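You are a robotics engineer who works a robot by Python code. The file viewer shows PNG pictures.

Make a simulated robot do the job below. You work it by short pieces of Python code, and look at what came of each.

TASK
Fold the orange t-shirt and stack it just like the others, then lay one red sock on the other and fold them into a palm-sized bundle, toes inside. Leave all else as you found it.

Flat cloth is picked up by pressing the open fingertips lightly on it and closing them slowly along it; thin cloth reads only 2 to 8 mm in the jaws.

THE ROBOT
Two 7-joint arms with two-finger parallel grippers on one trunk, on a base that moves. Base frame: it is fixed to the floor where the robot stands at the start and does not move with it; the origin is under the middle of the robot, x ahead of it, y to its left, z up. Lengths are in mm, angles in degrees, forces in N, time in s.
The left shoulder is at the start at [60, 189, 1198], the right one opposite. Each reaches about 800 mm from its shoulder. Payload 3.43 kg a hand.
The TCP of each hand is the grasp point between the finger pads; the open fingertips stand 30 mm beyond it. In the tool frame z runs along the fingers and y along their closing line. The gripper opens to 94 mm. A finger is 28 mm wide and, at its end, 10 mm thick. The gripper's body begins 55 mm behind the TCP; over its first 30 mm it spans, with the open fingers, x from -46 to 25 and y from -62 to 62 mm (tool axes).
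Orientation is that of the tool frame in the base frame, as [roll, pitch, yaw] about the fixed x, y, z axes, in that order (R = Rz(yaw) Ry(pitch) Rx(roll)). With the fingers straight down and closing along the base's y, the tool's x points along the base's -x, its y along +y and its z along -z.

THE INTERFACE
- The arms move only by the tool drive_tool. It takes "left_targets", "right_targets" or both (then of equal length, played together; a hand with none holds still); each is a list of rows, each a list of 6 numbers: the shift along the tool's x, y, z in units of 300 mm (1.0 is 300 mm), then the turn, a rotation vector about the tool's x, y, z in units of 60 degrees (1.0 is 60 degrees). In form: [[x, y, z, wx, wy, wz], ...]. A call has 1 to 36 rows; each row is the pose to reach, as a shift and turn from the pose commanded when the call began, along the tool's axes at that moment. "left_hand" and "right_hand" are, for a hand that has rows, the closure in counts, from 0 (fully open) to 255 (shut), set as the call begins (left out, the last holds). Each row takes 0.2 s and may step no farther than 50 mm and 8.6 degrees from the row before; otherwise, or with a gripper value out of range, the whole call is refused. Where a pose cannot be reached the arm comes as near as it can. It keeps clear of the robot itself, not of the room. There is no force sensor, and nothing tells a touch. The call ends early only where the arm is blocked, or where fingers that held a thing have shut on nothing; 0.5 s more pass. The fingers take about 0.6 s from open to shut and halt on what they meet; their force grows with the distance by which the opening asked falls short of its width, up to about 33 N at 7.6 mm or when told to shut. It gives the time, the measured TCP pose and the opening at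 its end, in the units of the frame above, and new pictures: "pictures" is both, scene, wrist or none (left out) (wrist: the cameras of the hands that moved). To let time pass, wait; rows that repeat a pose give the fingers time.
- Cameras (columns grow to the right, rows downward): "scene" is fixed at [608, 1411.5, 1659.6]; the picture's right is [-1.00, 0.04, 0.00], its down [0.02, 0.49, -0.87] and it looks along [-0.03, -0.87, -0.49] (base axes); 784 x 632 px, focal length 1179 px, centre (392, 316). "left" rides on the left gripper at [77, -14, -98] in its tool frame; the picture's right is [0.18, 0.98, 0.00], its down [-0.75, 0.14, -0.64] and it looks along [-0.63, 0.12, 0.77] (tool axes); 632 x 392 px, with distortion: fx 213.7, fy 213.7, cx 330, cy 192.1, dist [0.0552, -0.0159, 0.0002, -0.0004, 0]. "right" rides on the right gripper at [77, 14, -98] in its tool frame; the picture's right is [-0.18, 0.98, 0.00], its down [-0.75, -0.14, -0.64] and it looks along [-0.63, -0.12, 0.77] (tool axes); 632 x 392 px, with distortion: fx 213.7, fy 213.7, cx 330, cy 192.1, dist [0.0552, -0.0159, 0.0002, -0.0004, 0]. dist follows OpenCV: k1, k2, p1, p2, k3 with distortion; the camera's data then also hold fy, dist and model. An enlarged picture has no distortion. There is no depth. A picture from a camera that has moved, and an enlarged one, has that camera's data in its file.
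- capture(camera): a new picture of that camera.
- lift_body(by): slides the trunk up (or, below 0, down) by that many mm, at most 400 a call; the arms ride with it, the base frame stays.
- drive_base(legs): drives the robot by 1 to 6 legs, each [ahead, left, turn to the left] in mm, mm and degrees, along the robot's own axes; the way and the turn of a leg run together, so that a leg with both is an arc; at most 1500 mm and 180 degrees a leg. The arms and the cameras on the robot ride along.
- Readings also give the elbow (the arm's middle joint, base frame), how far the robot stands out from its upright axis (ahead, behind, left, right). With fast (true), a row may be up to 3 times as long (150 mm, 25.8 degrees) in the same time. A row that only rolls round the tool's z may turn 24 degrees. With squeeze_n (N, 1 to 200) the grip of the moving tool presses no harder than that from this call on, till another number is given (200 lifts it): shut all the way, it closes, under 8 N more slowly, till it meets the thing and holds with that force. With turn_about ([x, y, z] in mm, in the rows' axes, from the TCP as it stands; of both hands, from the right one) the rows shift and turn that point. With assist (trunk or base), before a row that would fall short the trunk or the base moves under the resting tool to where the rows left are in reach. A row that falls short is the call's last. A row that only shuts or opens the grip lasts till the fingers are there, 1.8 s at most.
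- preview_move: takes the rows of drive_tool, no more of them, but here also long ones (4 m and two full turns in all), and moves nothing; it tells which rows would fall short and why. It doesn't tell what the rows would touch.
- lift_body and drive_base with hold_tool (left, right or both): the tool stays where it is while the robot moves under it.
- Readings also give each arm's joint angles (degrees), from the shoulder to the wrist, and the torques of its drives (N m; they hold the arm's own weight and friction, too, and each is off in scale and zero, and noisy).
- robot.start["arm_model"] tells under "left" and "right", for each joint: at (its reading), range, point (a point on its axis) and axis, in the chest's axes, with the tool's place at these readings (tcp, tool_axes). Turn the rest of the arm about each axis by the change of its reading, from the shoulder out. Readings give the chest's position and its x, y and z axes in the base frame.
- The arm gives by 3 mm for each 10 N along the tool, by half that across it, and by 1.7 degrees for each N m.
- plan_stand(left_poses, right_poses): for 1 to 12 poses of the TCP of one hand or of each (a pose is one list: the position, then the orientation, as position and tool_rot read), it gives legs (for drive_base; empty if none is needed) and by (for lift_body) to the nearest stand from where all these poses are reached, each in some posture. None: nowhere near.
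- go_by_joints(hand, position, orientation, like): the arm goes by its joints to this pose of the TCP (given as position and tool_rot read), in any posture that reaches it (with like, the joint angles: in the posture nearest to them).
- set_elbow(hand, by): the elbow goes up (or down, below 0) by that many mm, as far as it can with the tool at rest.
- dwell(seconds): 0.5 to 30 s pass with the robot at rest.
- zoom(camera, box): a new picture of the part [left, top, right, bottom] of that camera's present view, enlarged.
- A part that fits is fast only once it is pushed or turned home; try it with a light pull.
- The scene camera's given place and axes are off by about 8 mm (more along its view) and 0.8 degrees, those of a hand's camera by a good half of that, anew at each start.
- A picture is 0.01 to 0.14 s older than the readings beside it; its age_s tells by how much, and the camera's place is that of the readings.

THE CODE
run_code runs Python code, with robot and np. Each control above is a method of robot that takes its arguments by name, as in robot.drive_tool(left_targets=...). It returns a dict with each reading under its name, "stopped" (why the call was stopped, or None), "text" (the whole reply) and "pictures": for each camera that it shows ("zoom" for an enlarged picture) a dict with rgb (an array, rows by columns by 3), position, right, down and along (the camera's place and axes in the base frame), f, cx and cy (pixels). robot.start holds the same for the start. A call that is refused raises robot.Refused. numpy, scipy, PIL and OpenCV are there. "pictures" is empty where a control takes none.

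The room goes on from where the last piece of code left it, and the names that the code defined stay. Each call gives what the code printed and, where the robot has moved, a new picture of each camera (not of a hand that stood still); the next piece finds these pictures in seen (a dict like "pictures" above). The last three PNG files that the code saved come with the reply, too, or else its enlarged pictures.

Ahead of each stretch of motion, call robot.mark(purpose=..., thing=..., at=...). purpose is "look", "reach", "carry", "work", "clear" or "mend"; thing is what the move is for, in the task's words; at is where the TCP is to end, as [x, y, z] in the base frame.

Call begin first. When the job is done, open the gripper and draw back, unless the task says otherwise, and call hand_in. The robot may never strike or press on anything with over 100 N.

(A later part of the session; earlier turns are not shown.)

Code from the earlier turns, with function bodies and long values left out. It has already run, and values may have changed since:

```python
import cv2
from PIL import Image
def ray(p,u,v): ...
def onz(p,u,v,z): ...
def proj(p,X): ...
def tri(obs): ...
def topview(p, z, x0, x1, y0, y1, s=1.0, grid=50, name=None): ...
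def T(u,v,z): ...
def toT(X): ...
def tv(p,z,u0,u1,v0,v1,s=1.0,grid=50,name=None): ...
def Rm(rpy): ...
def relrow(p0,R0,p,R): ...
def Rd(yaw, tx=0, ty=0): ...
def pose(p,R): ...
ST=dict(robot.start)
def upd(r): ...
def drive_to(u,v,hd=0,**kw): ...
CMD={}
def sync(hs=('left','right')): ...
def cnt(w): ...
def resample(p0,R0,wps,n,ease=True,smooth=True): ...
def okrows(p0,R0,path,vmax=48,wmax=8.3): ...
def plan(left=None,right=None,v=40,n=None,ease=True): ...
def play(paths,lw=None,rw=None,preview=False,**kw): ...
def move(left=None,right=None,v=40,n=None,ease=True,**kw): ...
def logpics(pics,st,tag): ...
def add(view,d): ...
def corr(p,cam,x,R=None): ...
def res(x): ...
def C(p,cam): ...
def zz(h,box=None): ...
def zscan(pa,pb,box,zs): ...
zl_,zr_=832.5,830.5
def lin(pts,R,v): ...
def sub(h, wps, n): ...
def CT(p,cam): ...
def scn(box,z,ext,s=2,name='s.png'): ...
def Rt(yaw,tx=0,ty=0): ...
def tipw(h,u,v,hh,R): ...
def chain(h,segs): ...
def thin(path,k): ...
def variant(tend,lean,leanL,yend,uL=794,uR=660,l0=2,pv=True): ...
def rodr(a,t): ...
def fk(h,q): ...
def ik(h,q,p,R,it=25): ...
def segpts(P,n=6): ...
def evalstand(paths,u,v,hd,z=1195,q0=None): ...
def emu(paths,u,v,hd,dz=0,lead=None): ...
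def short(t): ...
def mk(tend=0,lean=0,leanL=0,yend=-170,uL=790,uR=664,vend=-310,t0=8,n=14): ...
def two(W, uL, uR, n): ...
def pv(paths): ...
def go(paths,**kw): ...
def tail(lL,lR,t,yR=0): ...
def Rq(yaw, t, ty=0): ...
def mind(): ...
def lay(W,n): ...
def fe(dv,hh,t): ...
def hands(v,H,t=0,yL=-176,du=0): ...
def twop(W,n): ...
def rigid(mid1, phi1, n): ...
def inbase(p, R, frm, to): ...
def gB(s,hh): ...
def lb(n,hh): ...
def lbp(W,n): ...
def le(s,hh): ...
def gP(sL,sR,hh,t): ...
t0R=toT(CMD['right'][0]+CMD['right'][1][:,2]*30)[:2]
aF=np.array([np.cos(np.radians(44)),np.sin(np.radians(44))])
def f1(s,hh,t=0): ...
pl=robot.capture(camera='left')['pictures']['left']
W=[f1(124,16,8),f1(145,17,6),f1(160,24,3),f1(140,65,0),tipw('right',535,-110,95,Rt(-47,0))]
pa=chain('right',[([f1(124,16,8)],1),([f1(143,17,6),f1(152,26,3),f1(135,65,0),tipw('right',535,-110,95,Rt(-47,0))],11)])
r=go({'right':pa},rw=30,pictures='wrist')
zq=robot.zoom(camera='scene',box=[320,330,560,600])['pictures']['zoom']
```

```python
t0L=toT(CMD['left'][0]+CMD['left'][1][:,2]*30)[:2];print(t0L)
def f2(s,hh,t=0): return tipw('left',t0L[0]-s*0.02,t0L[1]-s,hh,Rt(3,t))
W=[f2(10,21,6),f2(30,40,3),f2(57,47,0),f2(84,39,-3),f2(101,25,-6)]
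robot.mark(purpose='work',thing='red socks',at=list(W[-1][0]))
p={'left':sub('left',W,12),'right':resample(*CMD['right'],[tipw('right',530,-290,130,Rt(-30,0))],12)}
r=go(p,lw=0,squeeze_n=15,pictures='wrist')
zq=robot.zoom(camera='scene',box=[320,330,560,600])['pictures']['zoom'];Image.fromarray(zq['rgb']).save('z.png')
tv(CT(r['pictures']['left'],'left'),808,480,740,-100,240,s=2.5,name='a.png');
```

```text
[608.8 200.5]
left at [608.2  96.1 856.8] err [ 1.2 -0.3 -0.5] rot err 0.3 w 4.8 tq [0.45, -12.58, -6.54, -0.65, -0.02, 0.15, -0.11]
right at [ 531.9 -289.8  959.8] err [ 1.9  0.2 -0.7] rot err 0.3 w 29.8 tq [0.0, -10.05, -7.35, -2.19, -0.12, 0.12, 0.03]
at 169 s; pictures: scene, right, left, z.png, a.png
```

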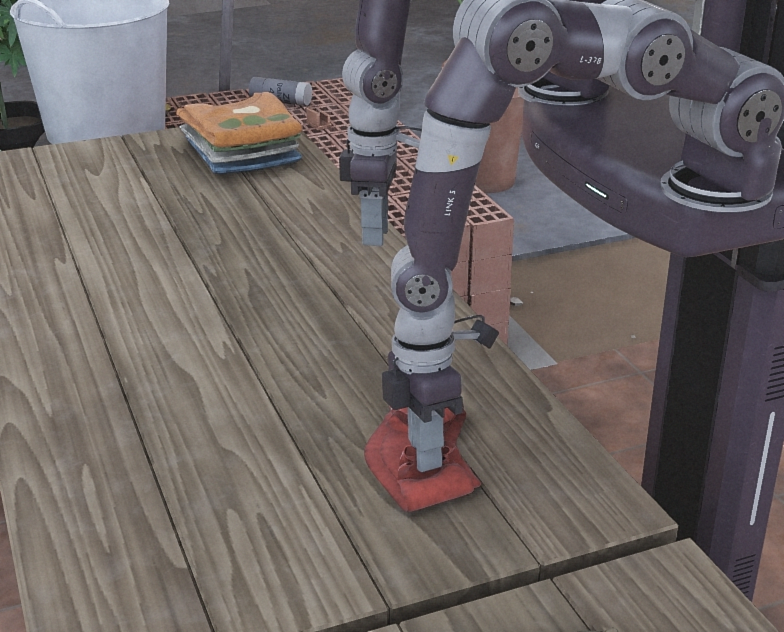

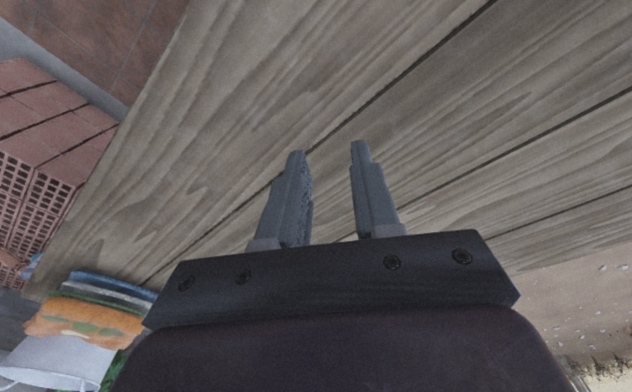

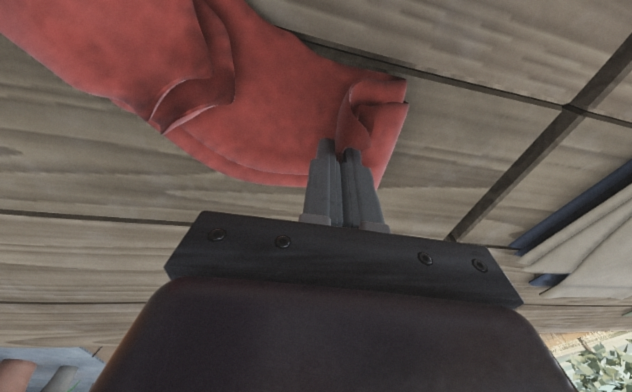

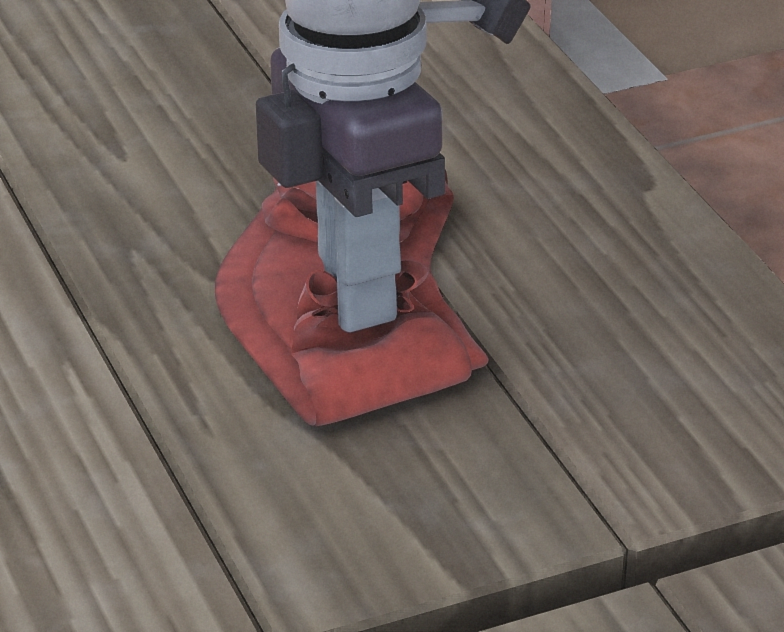

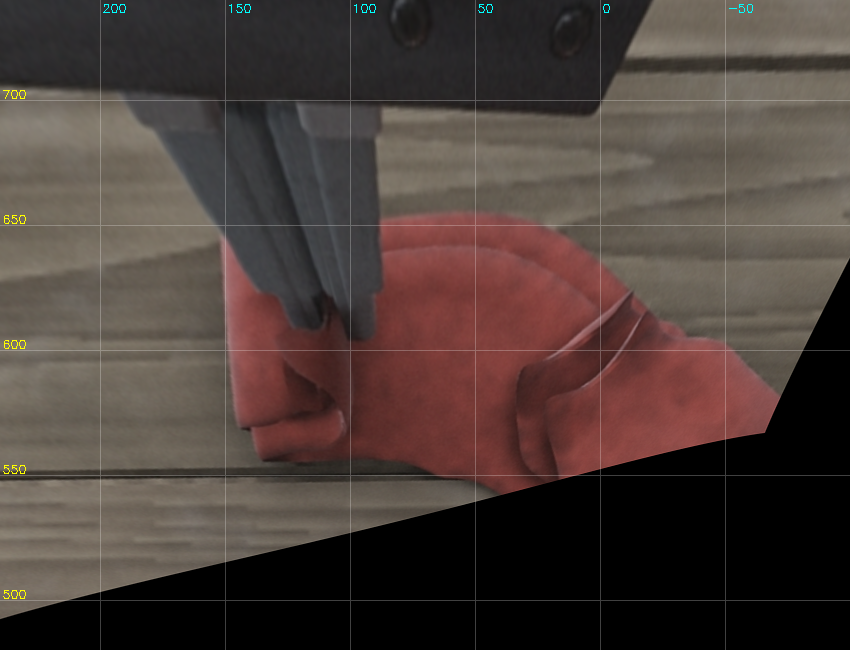

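```python
r=go(plan(left=[f2(117,16,-6)],n=2))
robot.mark(purpose='clear',thing='red socks',at=list(T(605,120,zl_+55)))
pa=chain('left',[([f2(119,16,-6)],1),([f2(138,17,-5),f2(148,26,-3),f2(125,52,3),f2(78,52,16)],10)])
print(okrows(*CMD['left'],pa))
r=go({'left':pa},lw=32,pictures='wrist')
zq=robot.zoom(camera='scene',box=[320,330,560,600])['pictures']['zoom'];Image.fromarray(zq['rgb']).save('z.png')
tv(CT(r['pictures']['left'],'left'),808,480,740,-100,240,s=2.5,name='a.png');print(ST['left_joint angles'])
```

```text
left at [607.1  80.5 847.9] err [ 0.5  0.1 -0.4] rot err 0.2 w 4.8 tq [0.0, -12.52, -6.42, -0.73, -0.12, 0.1, -0.01]
True
left at [607.3 131.4 882.9] err [ 0.5  0.7 -0.4] rot err 0.2 w 31.8 tq [0.12, -12.88, -6.85, -1.19, 0.05, 0.33, -0.07]
[19.6, 57.0, 6.8, 98.5, 36.3, 26.8, -50.6]
at 172 s; pictures: scene, left, z.png, a.png
```

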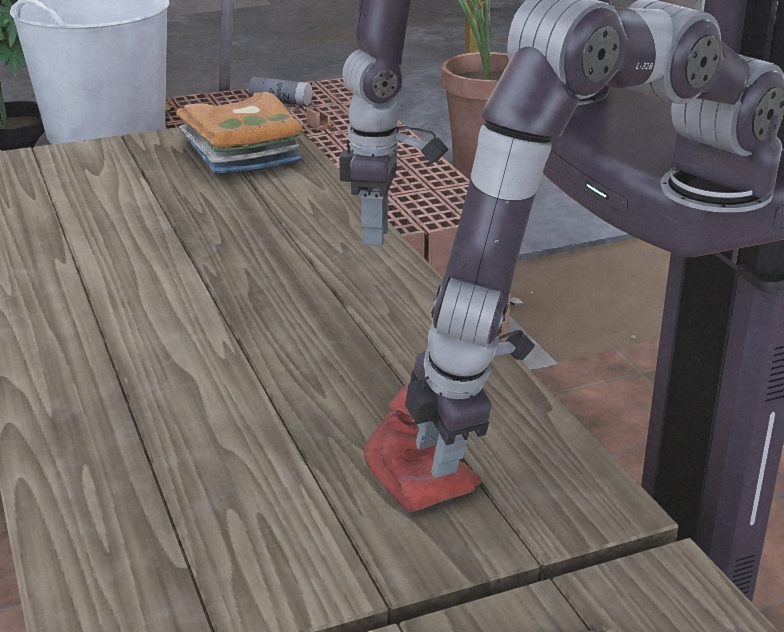

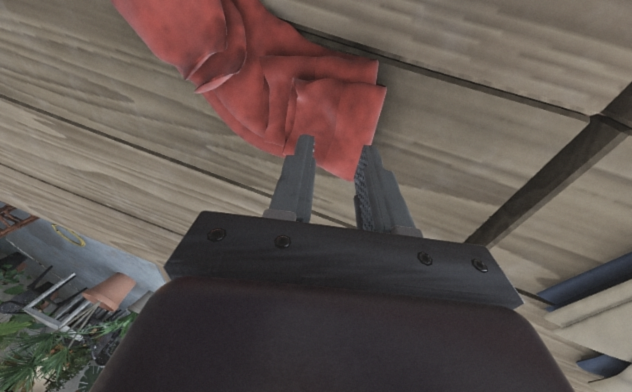

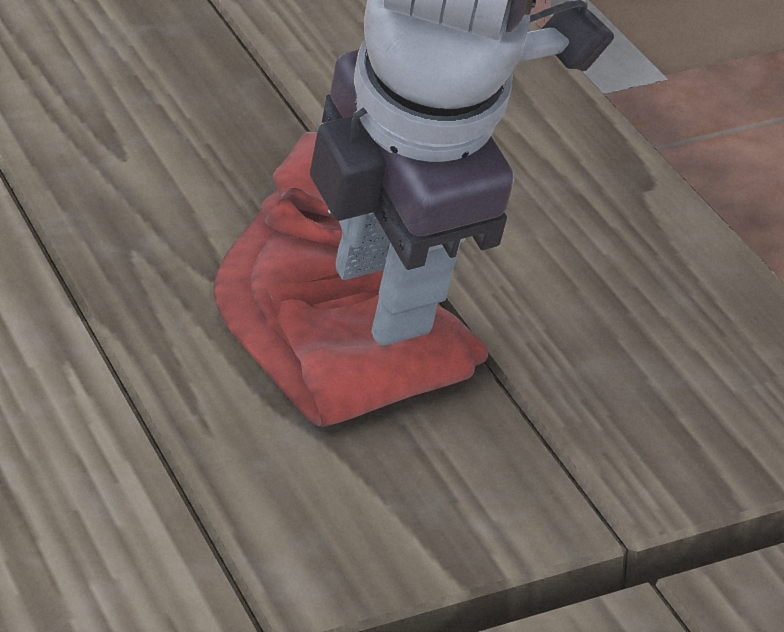

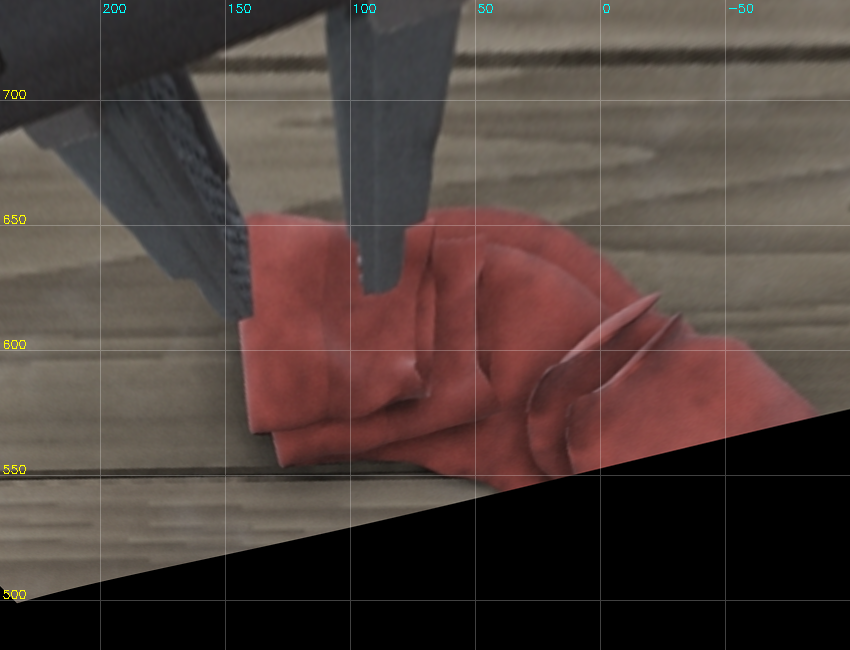

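```python
def f3(dv,hh,t): return [tipw('left',604.6,118.7-dv,hh,Rt(2,t))]
W3=[tipw('left',u,v,hh,Rt(y,t)) for u,v,hh,y,t in [(601,98,36,0,14),(592,72,70,-8,7),(577,36,84,-19,0),(560,-2,68,-31,-5),(548,-26,42,-40,-8)]]
print(short(pv({'left':chain('left',[(f3(0,12.6,24),4),(f3(12,3.8,20),2),(W3,16)])})))
robot.mark(purpose='reach',thing='red socks',at=list(f3(0,12.6,24)[0][0]))
r=go(plan(f3(-2,32,22)+f3(0,12.6,24),v=16),lw=56);zz('left',[220,40,460,220])
robot.mark(purpose='work',thing='red socks',at=list(f3(12,4,20)[0][0]))
r=go(plan(f3(2,7.8,23),n=3),lw=35,squeeze_n=7);zz('left',[220,40,460,220])
r=go(plan(f3(7,4.0,19),n=2),lw=21,squeeze_n=7)
r=go(plan(f3(10,3.4,19),n=2),lw=0,squeeze_n=18);zz('left',[220,40,460,220]);
```

```text
every row is in reach
left at [604.9 131.2 842.9] err [0.7 0.3 0.4] rot err 0.4 w 55.5 tq [-0.15, -11.51, -5.71, -0.97, 0.13, 0.1, -0.1]
left at [604.  130.2 839.8] err [-0.2  1.8  1.9] rot err 0.4 w 41.0 tq [-1.01, -10.73, -5.84, -1.77, 0.63, 0.31, -0.11]
left at [605.  122.3 835.6] err [0.8 0.8 0.7] rot err 0.1 w 21.5 tq [-0.53, -11.41, -5.72, -0.6, 0.2, 0.32, -0.1]
left at [605.3 118.5 835.2] err [ 1.  -0.   0.9] rot err 0.1 w 9.0 tq [0.5, -11.63, -5.32, -0.57, 0.05, -0.38, -0.08]
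at 177 s; pictures: scene, left, 392_zoom.png, 395_zoom.png, 400_zoom.png
```

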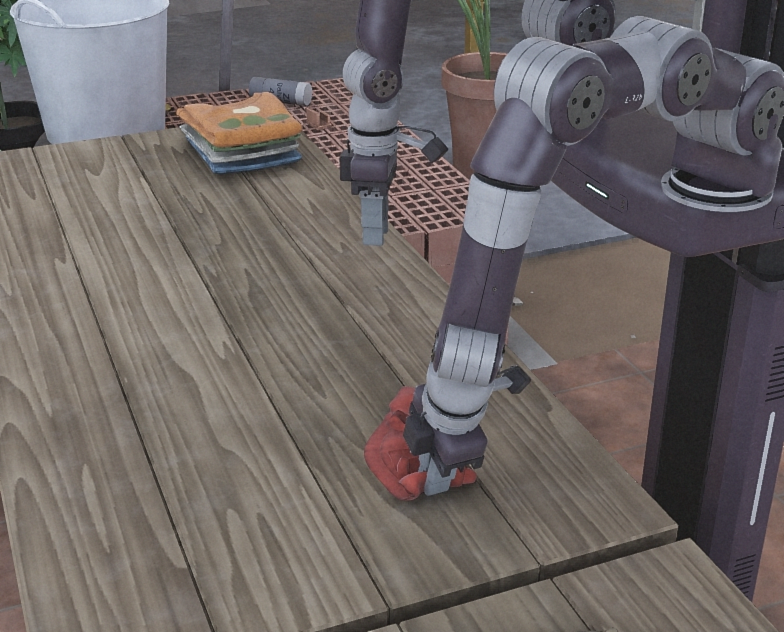

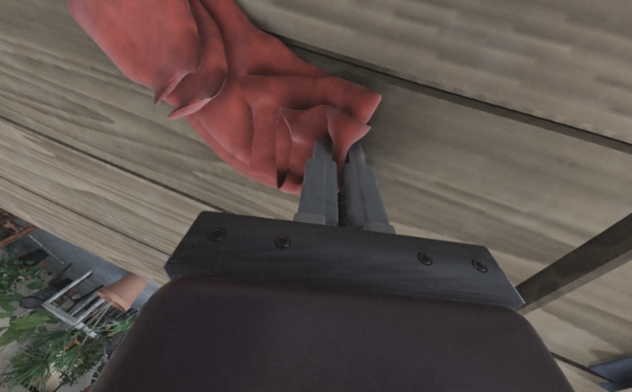

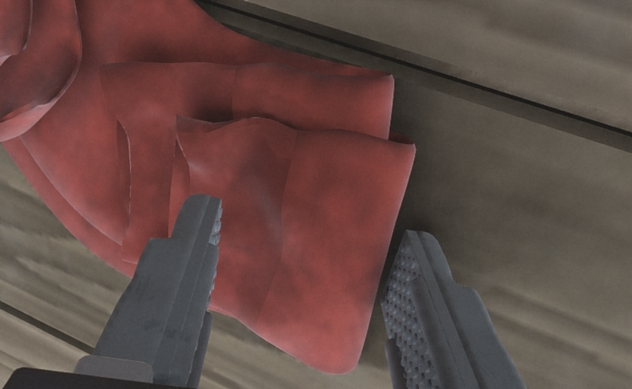

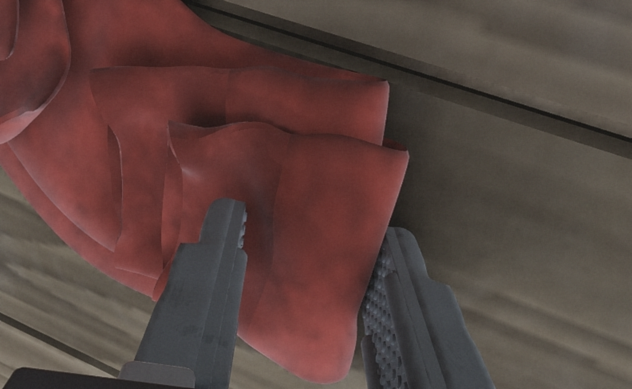

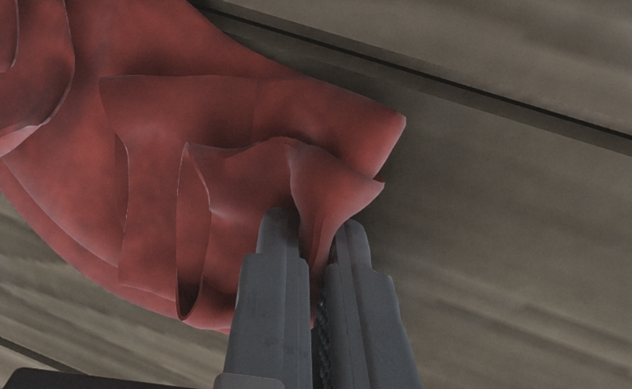

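```python
W3=[tipw('left',u,v,hh,Rt(y,t)) for u,v,hh,y,t in [(601,96,34,0,14),(592,71,64,-8,7),(578,39,76,-19,0),(564,6,63,-31,-5),(554,-18,42,-40,-8)]]
robot.mark(purpose='work',thing='red socks',at=list(W3[-1][0]))
r=go({'left':sub('left',W3,15)},pictures='wrist')
zq=robot.zoom(camera='scene',box=[320,330,520,530])['pictures']['zoom'];Image.fromarray(zq['rgb']).save('z.png')
tv(CT(r['pictures']['left'],'left'),815,460,720,-140,140,s=3,name='a.png');print(ST['left_joint angles'])
```

```text
left at [551.8 -21.1 874.1] err [ 0.5  0.1 -0.1] rot err 0.4 w 7.2 tq [0.96, -10.52, -6.26, -0.31, -0.06, 0.08, -0.12]
[-16.7, 37.4, 36.0, 99.4, -59.5, 8.3, 35.8]
at 180 s; pictures: scene, left, z.png, a.png
```

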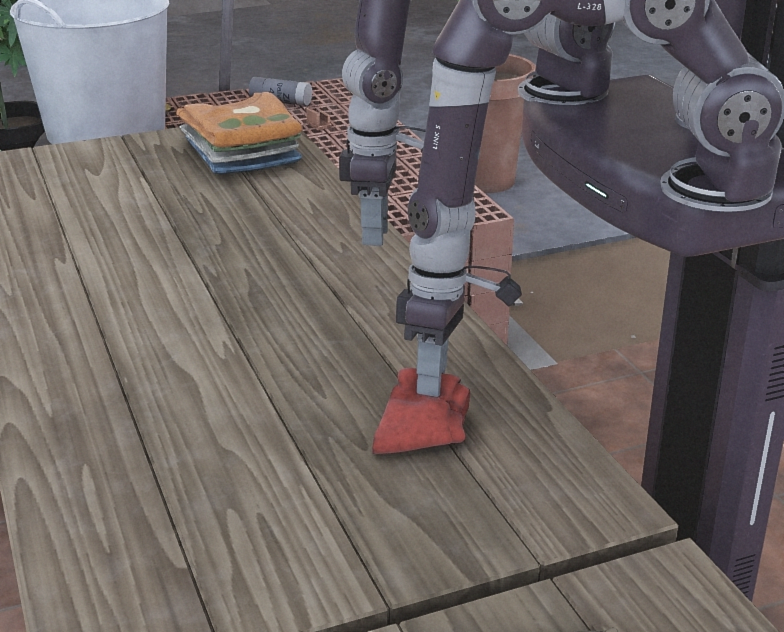

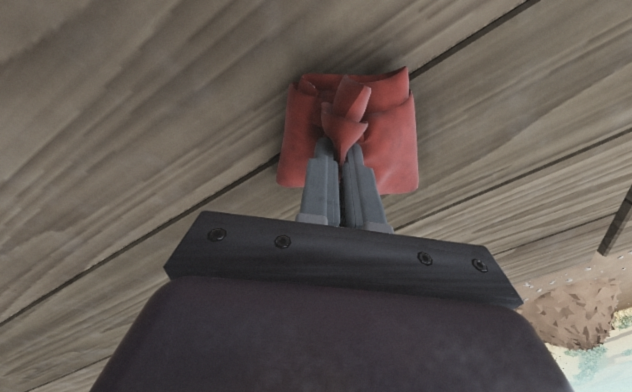

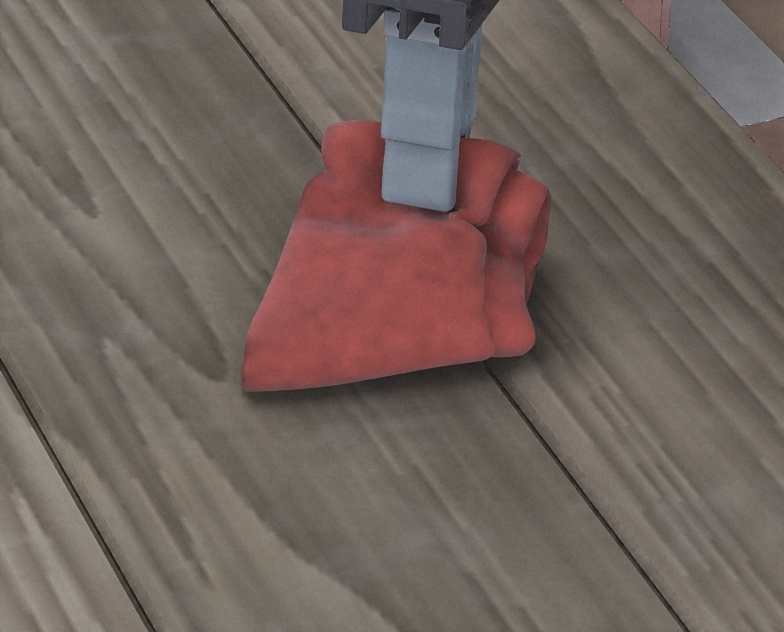

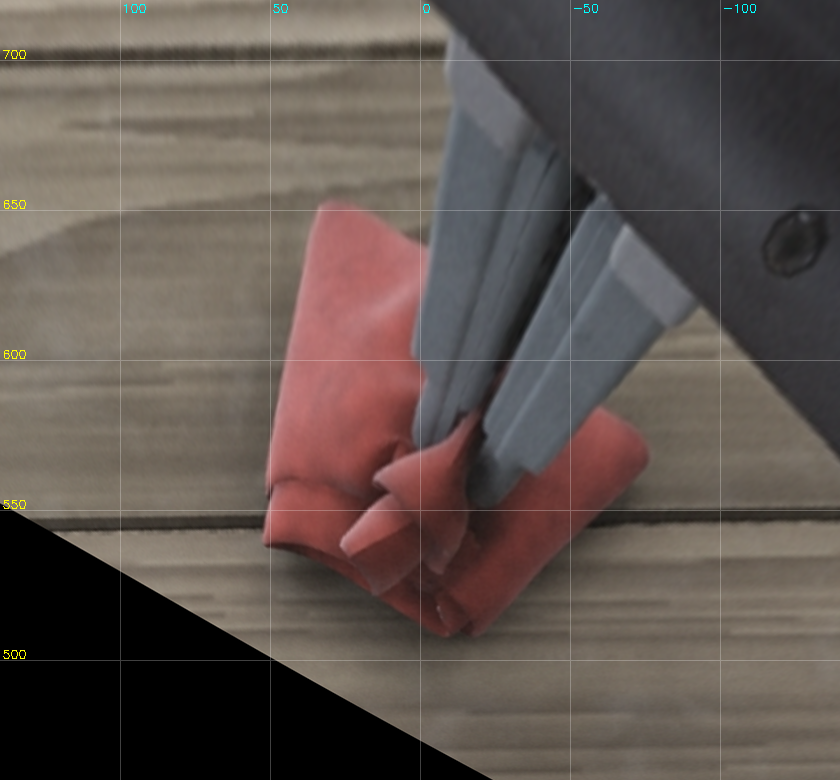

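```python
def f4(s,hh,t,y=-44): return tipw('left',551-0.66*s,-33-0.75*s,hh,Rt(y,t))
pa=chain('left',[([f4(0,31,-8)],3)]);save=dict(CMD);CMD['left']=pa[-1]
pb=chain('left',[([f4(2,31,-8)],1),([f4(22,33,-7),f4(36,42,-6),f4(20,85,-3)],8)]);CMD.update(save)
print(short(pv({'left':pa+pb})))
r=go({'left':pa})
robot.mark(purpose='clear',thing='red socks',at=list(pb[-1][0]))
r=go({'left':pb},lw=34,pictures='wrist')
zq=robot.zoom(camera='scene',box=[340,340,500,490])['pictures']['zoom'];Image.fromarray(zq['rgb']).save('z.png')
tv(CT(r['pictures']['left'],'left'),818,460,720,-140,140,s=3,name='a.png');
```

```text
every row is in reach
left at [548.9 -36.2 862.5] err [ 0.8 -0.2 -0.7] rot err 0.5 w 7.2 tq [0.01, -10.51, -6.04, -0.35, -0.15, 0.07, -0.09]
left at [537.1 -49.4 916.8] err [ 0.4 -0.3 -0.7] rot err 0.1 w 34.2 tq [1.02, -11.62, -5.43, -0.39, -0.19, 0.2, -0.04]
at 184 s; pictures: scene, left, z.png, a.png
```

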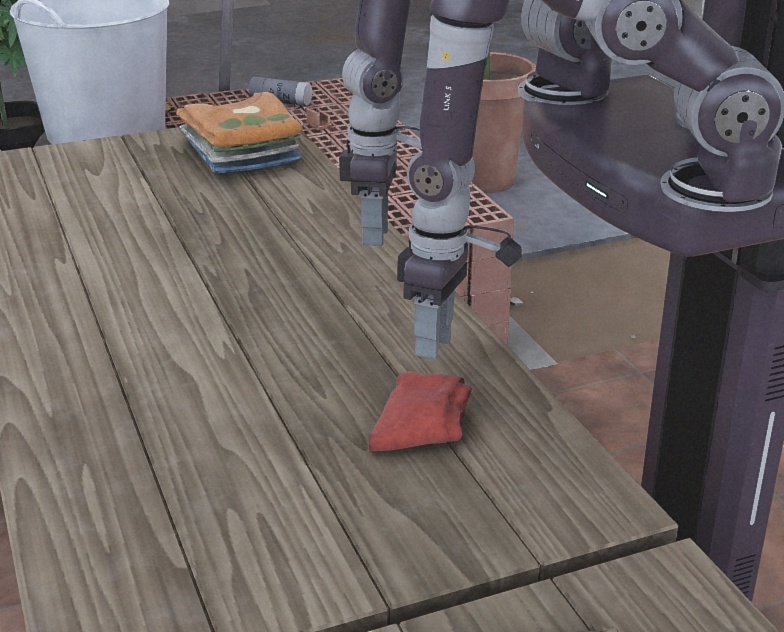

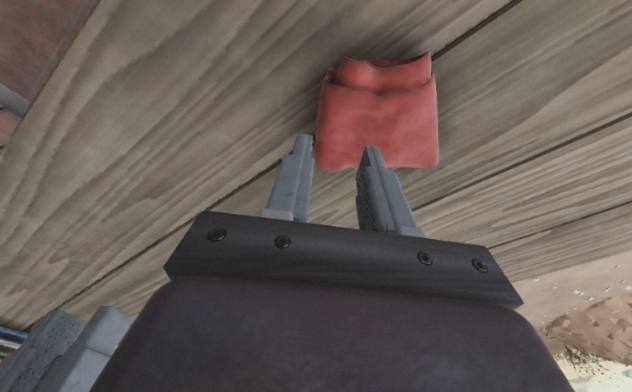

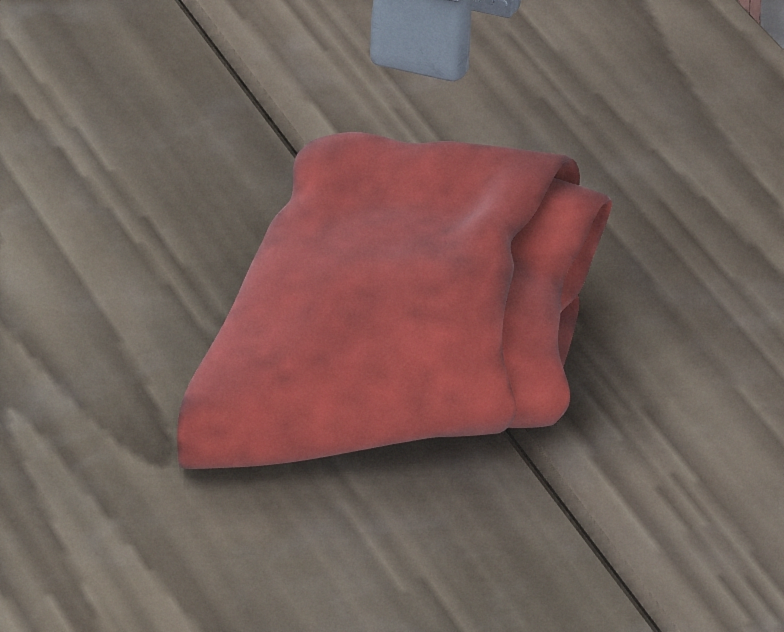

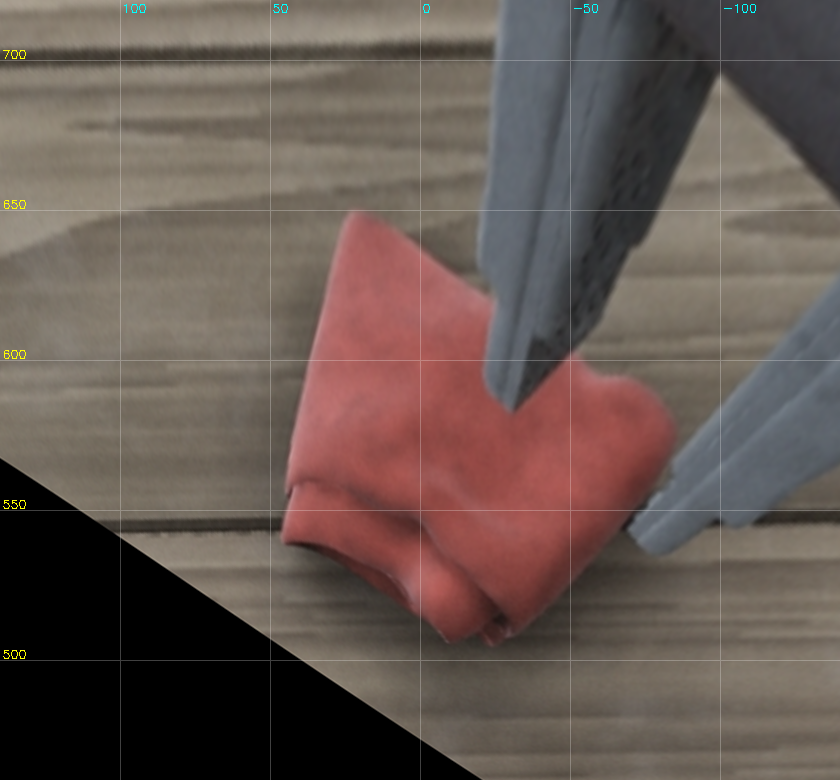

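```python
robot.mark(purpose='clear',thing='red socks',at=list(T(560,90,1010)))
L=[tipw('left',548,0,140,Rt(-30,0)),tipw('left',560,90,180,Rt(-10,0))]
R_=[tipw('right',520,-300,180,Rt(-20,0))]
r=go(plan(L,R_,v=35),lw=94,rw=94,pictures='both')
zq=robot.zoom(camera='scene',box=[340,340,500,490])['pictures']['zoom']
def bundle(p,z):
    im=tv(p,z,460,720,-140,140,s=3,grid=0).astype(int)
    m=((im[...,0]-im[...,1]>35)&(im[...,0]>60)).astype(np.uint8)
    c=max(cv2.findContours(m,cv2.RETR_EXTERNAL,cv2.CHAIN_APPROX_NONE)[0],key=cv2.contourArea)
    return np.array(cv2.minAreaRect(c)[1])/3,cv2.contourArea(c)/9
print(bundle(CT(r['pictures']['left'],'left'),815),bundle(CT(zq,'scene'),815))
Image.fromarray(zq['rgb']).save('z.png')
Image.fromarray(robot.zoom(camera='left',box=[120,20,330,170])['pictures']['zoom']['rgb']).save('a.png')
Image.fromarray(robot.zoom(camera='scene',box=[160,70,330,190])['pictures']['zoom']['rgb']).save('b.png')
```

```text
left at [ 561.    90.8 1012. ] err [ 1.   0.8 -0.5] rot err 0.2 w 94.0 tq [-0.02, -10.07, -5.41, -2.1, 0.07, 0.08, -0.1]
right at [ 521.9 -299.4 1009.6] err [ 1.9  0.6 -0.9] rot err 0.2 w 94.0 tq [-0.02, -8.38, -7.73, -2.78, -0.19, 0.22, 0.02]
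(array([141.7, 109.7]), 11718.166666666666) (array([183.6, 110.4]), 16242.055555555555)
at 185 s; pictures: scene, right, left, z.png, a.png, b.png
```

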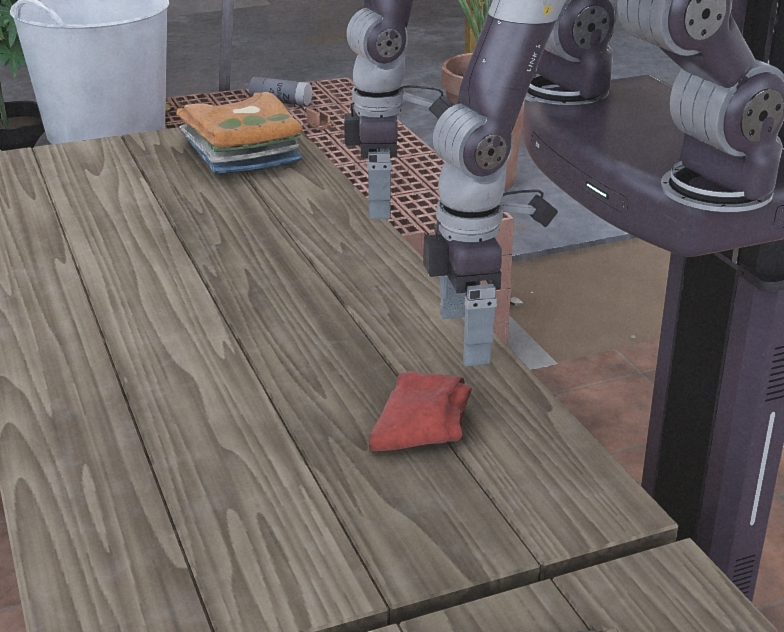

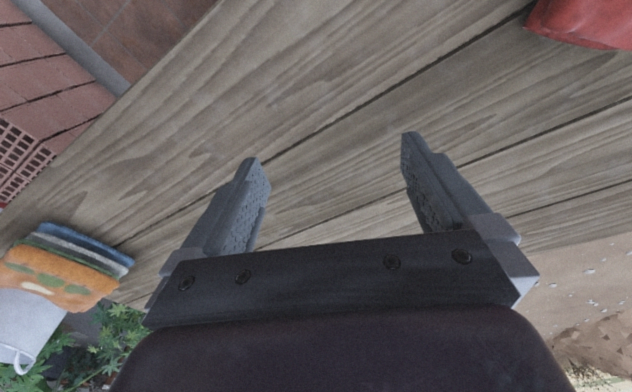

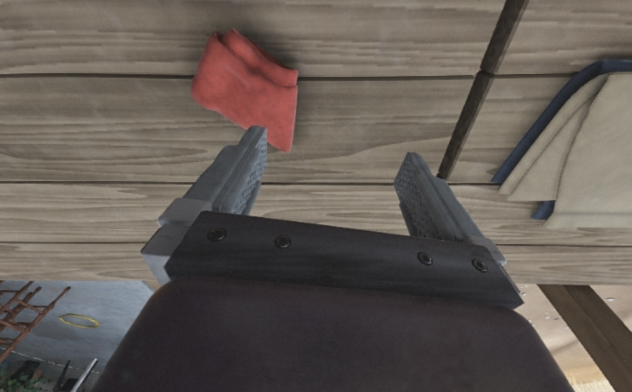

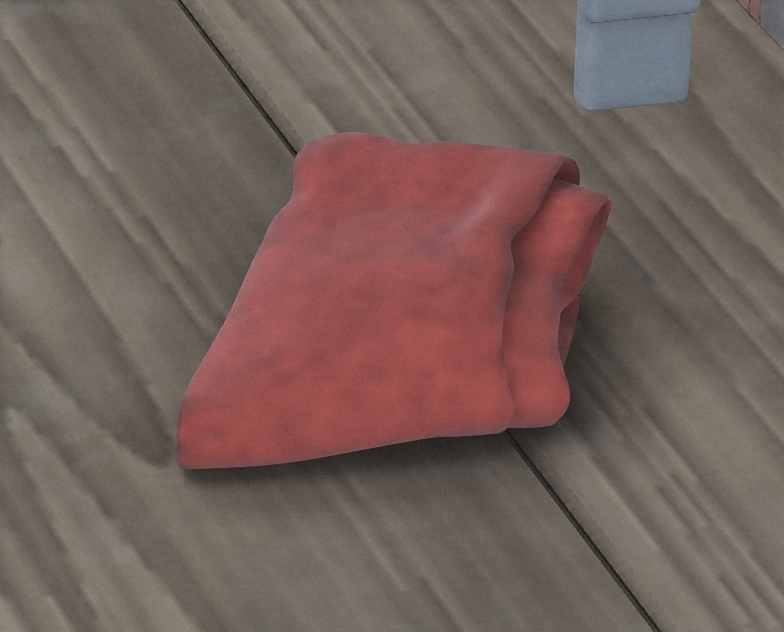

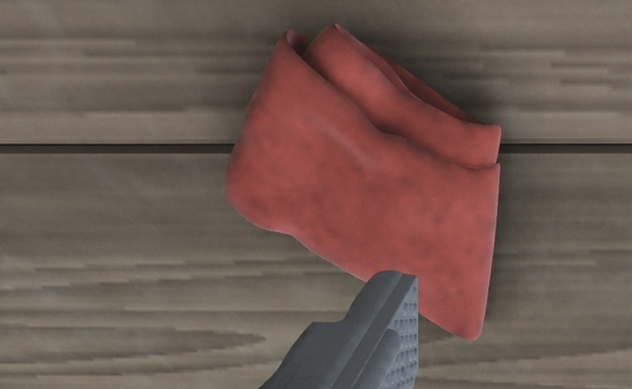

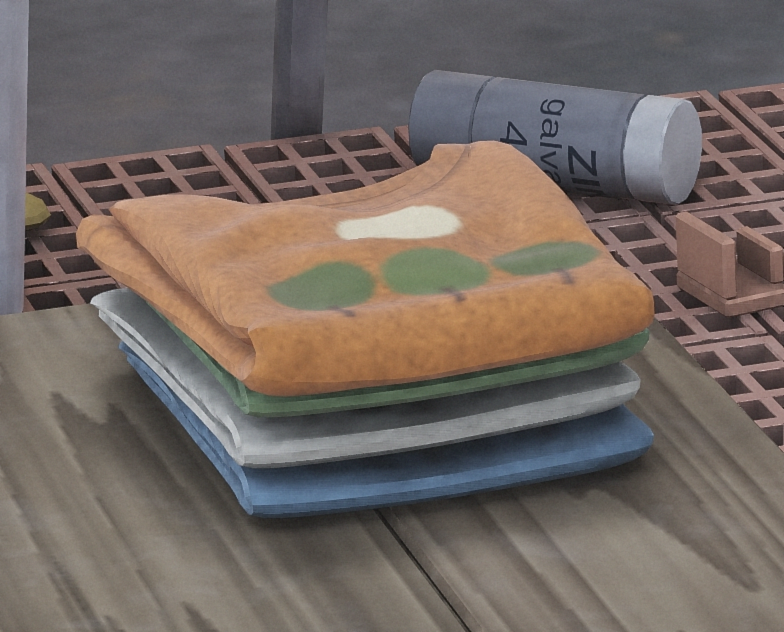

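```python
zlq=robot.zoom(camera='left',box=[120,20,330,170])['pictures']['zoom']
a,b=CT(zq,'scene'),CT(zlq,'left');pts=[]
for n,p_,q_ in [('heel',(179,445),(474,339)),('hinge in',(568,400),(500,126)),('nose in low',(610,200),(336,24)),('nose in top',(570,158),(284,38)),('nose out',(300,152),(228,197)),('nose out2',(294,195),(262,230))]:
    X_,e=tri([(a,*p_),(b,*q_)]);pts.append(toT(X_));print(n,toT(X_),e)
P_=np.array(pts)[:,:2].astype(np.float32);print(cv2.minAreaRect(P_)[1],np.linalg.norm(P_[:,None]-P_[None],axis=2).max())
```

```text
heel [654.4  22.3 809.6] [0.3, 0.3]
hinge in [541.7  46.9 812. ] [0.7, 0.7]
nose in low [502.9 -10.3 837.3] [0.8, 0.8]
nose in top [507.2 -30.2 841.3] [0.8, 0.8]
nose out [572.4 -86.4 824.3] [1.7, 1.7]
nose out2 [584.3 -71.1 824.4] [3.1, 3.1]
(136.13479614257812, 104.90254974365234) 156.21584
at 185 s; pictures: 419_zoom.png
```

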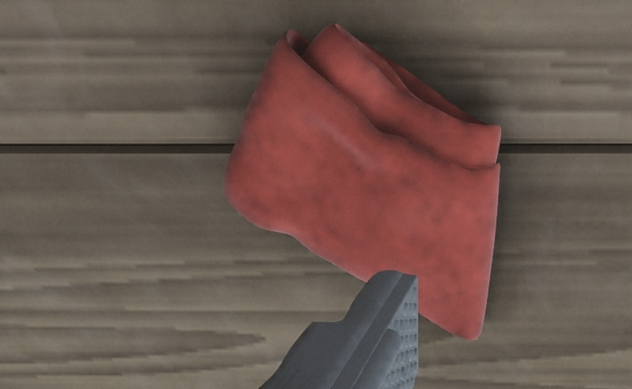

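Request:
hand_in()

```text
Handed in.
```

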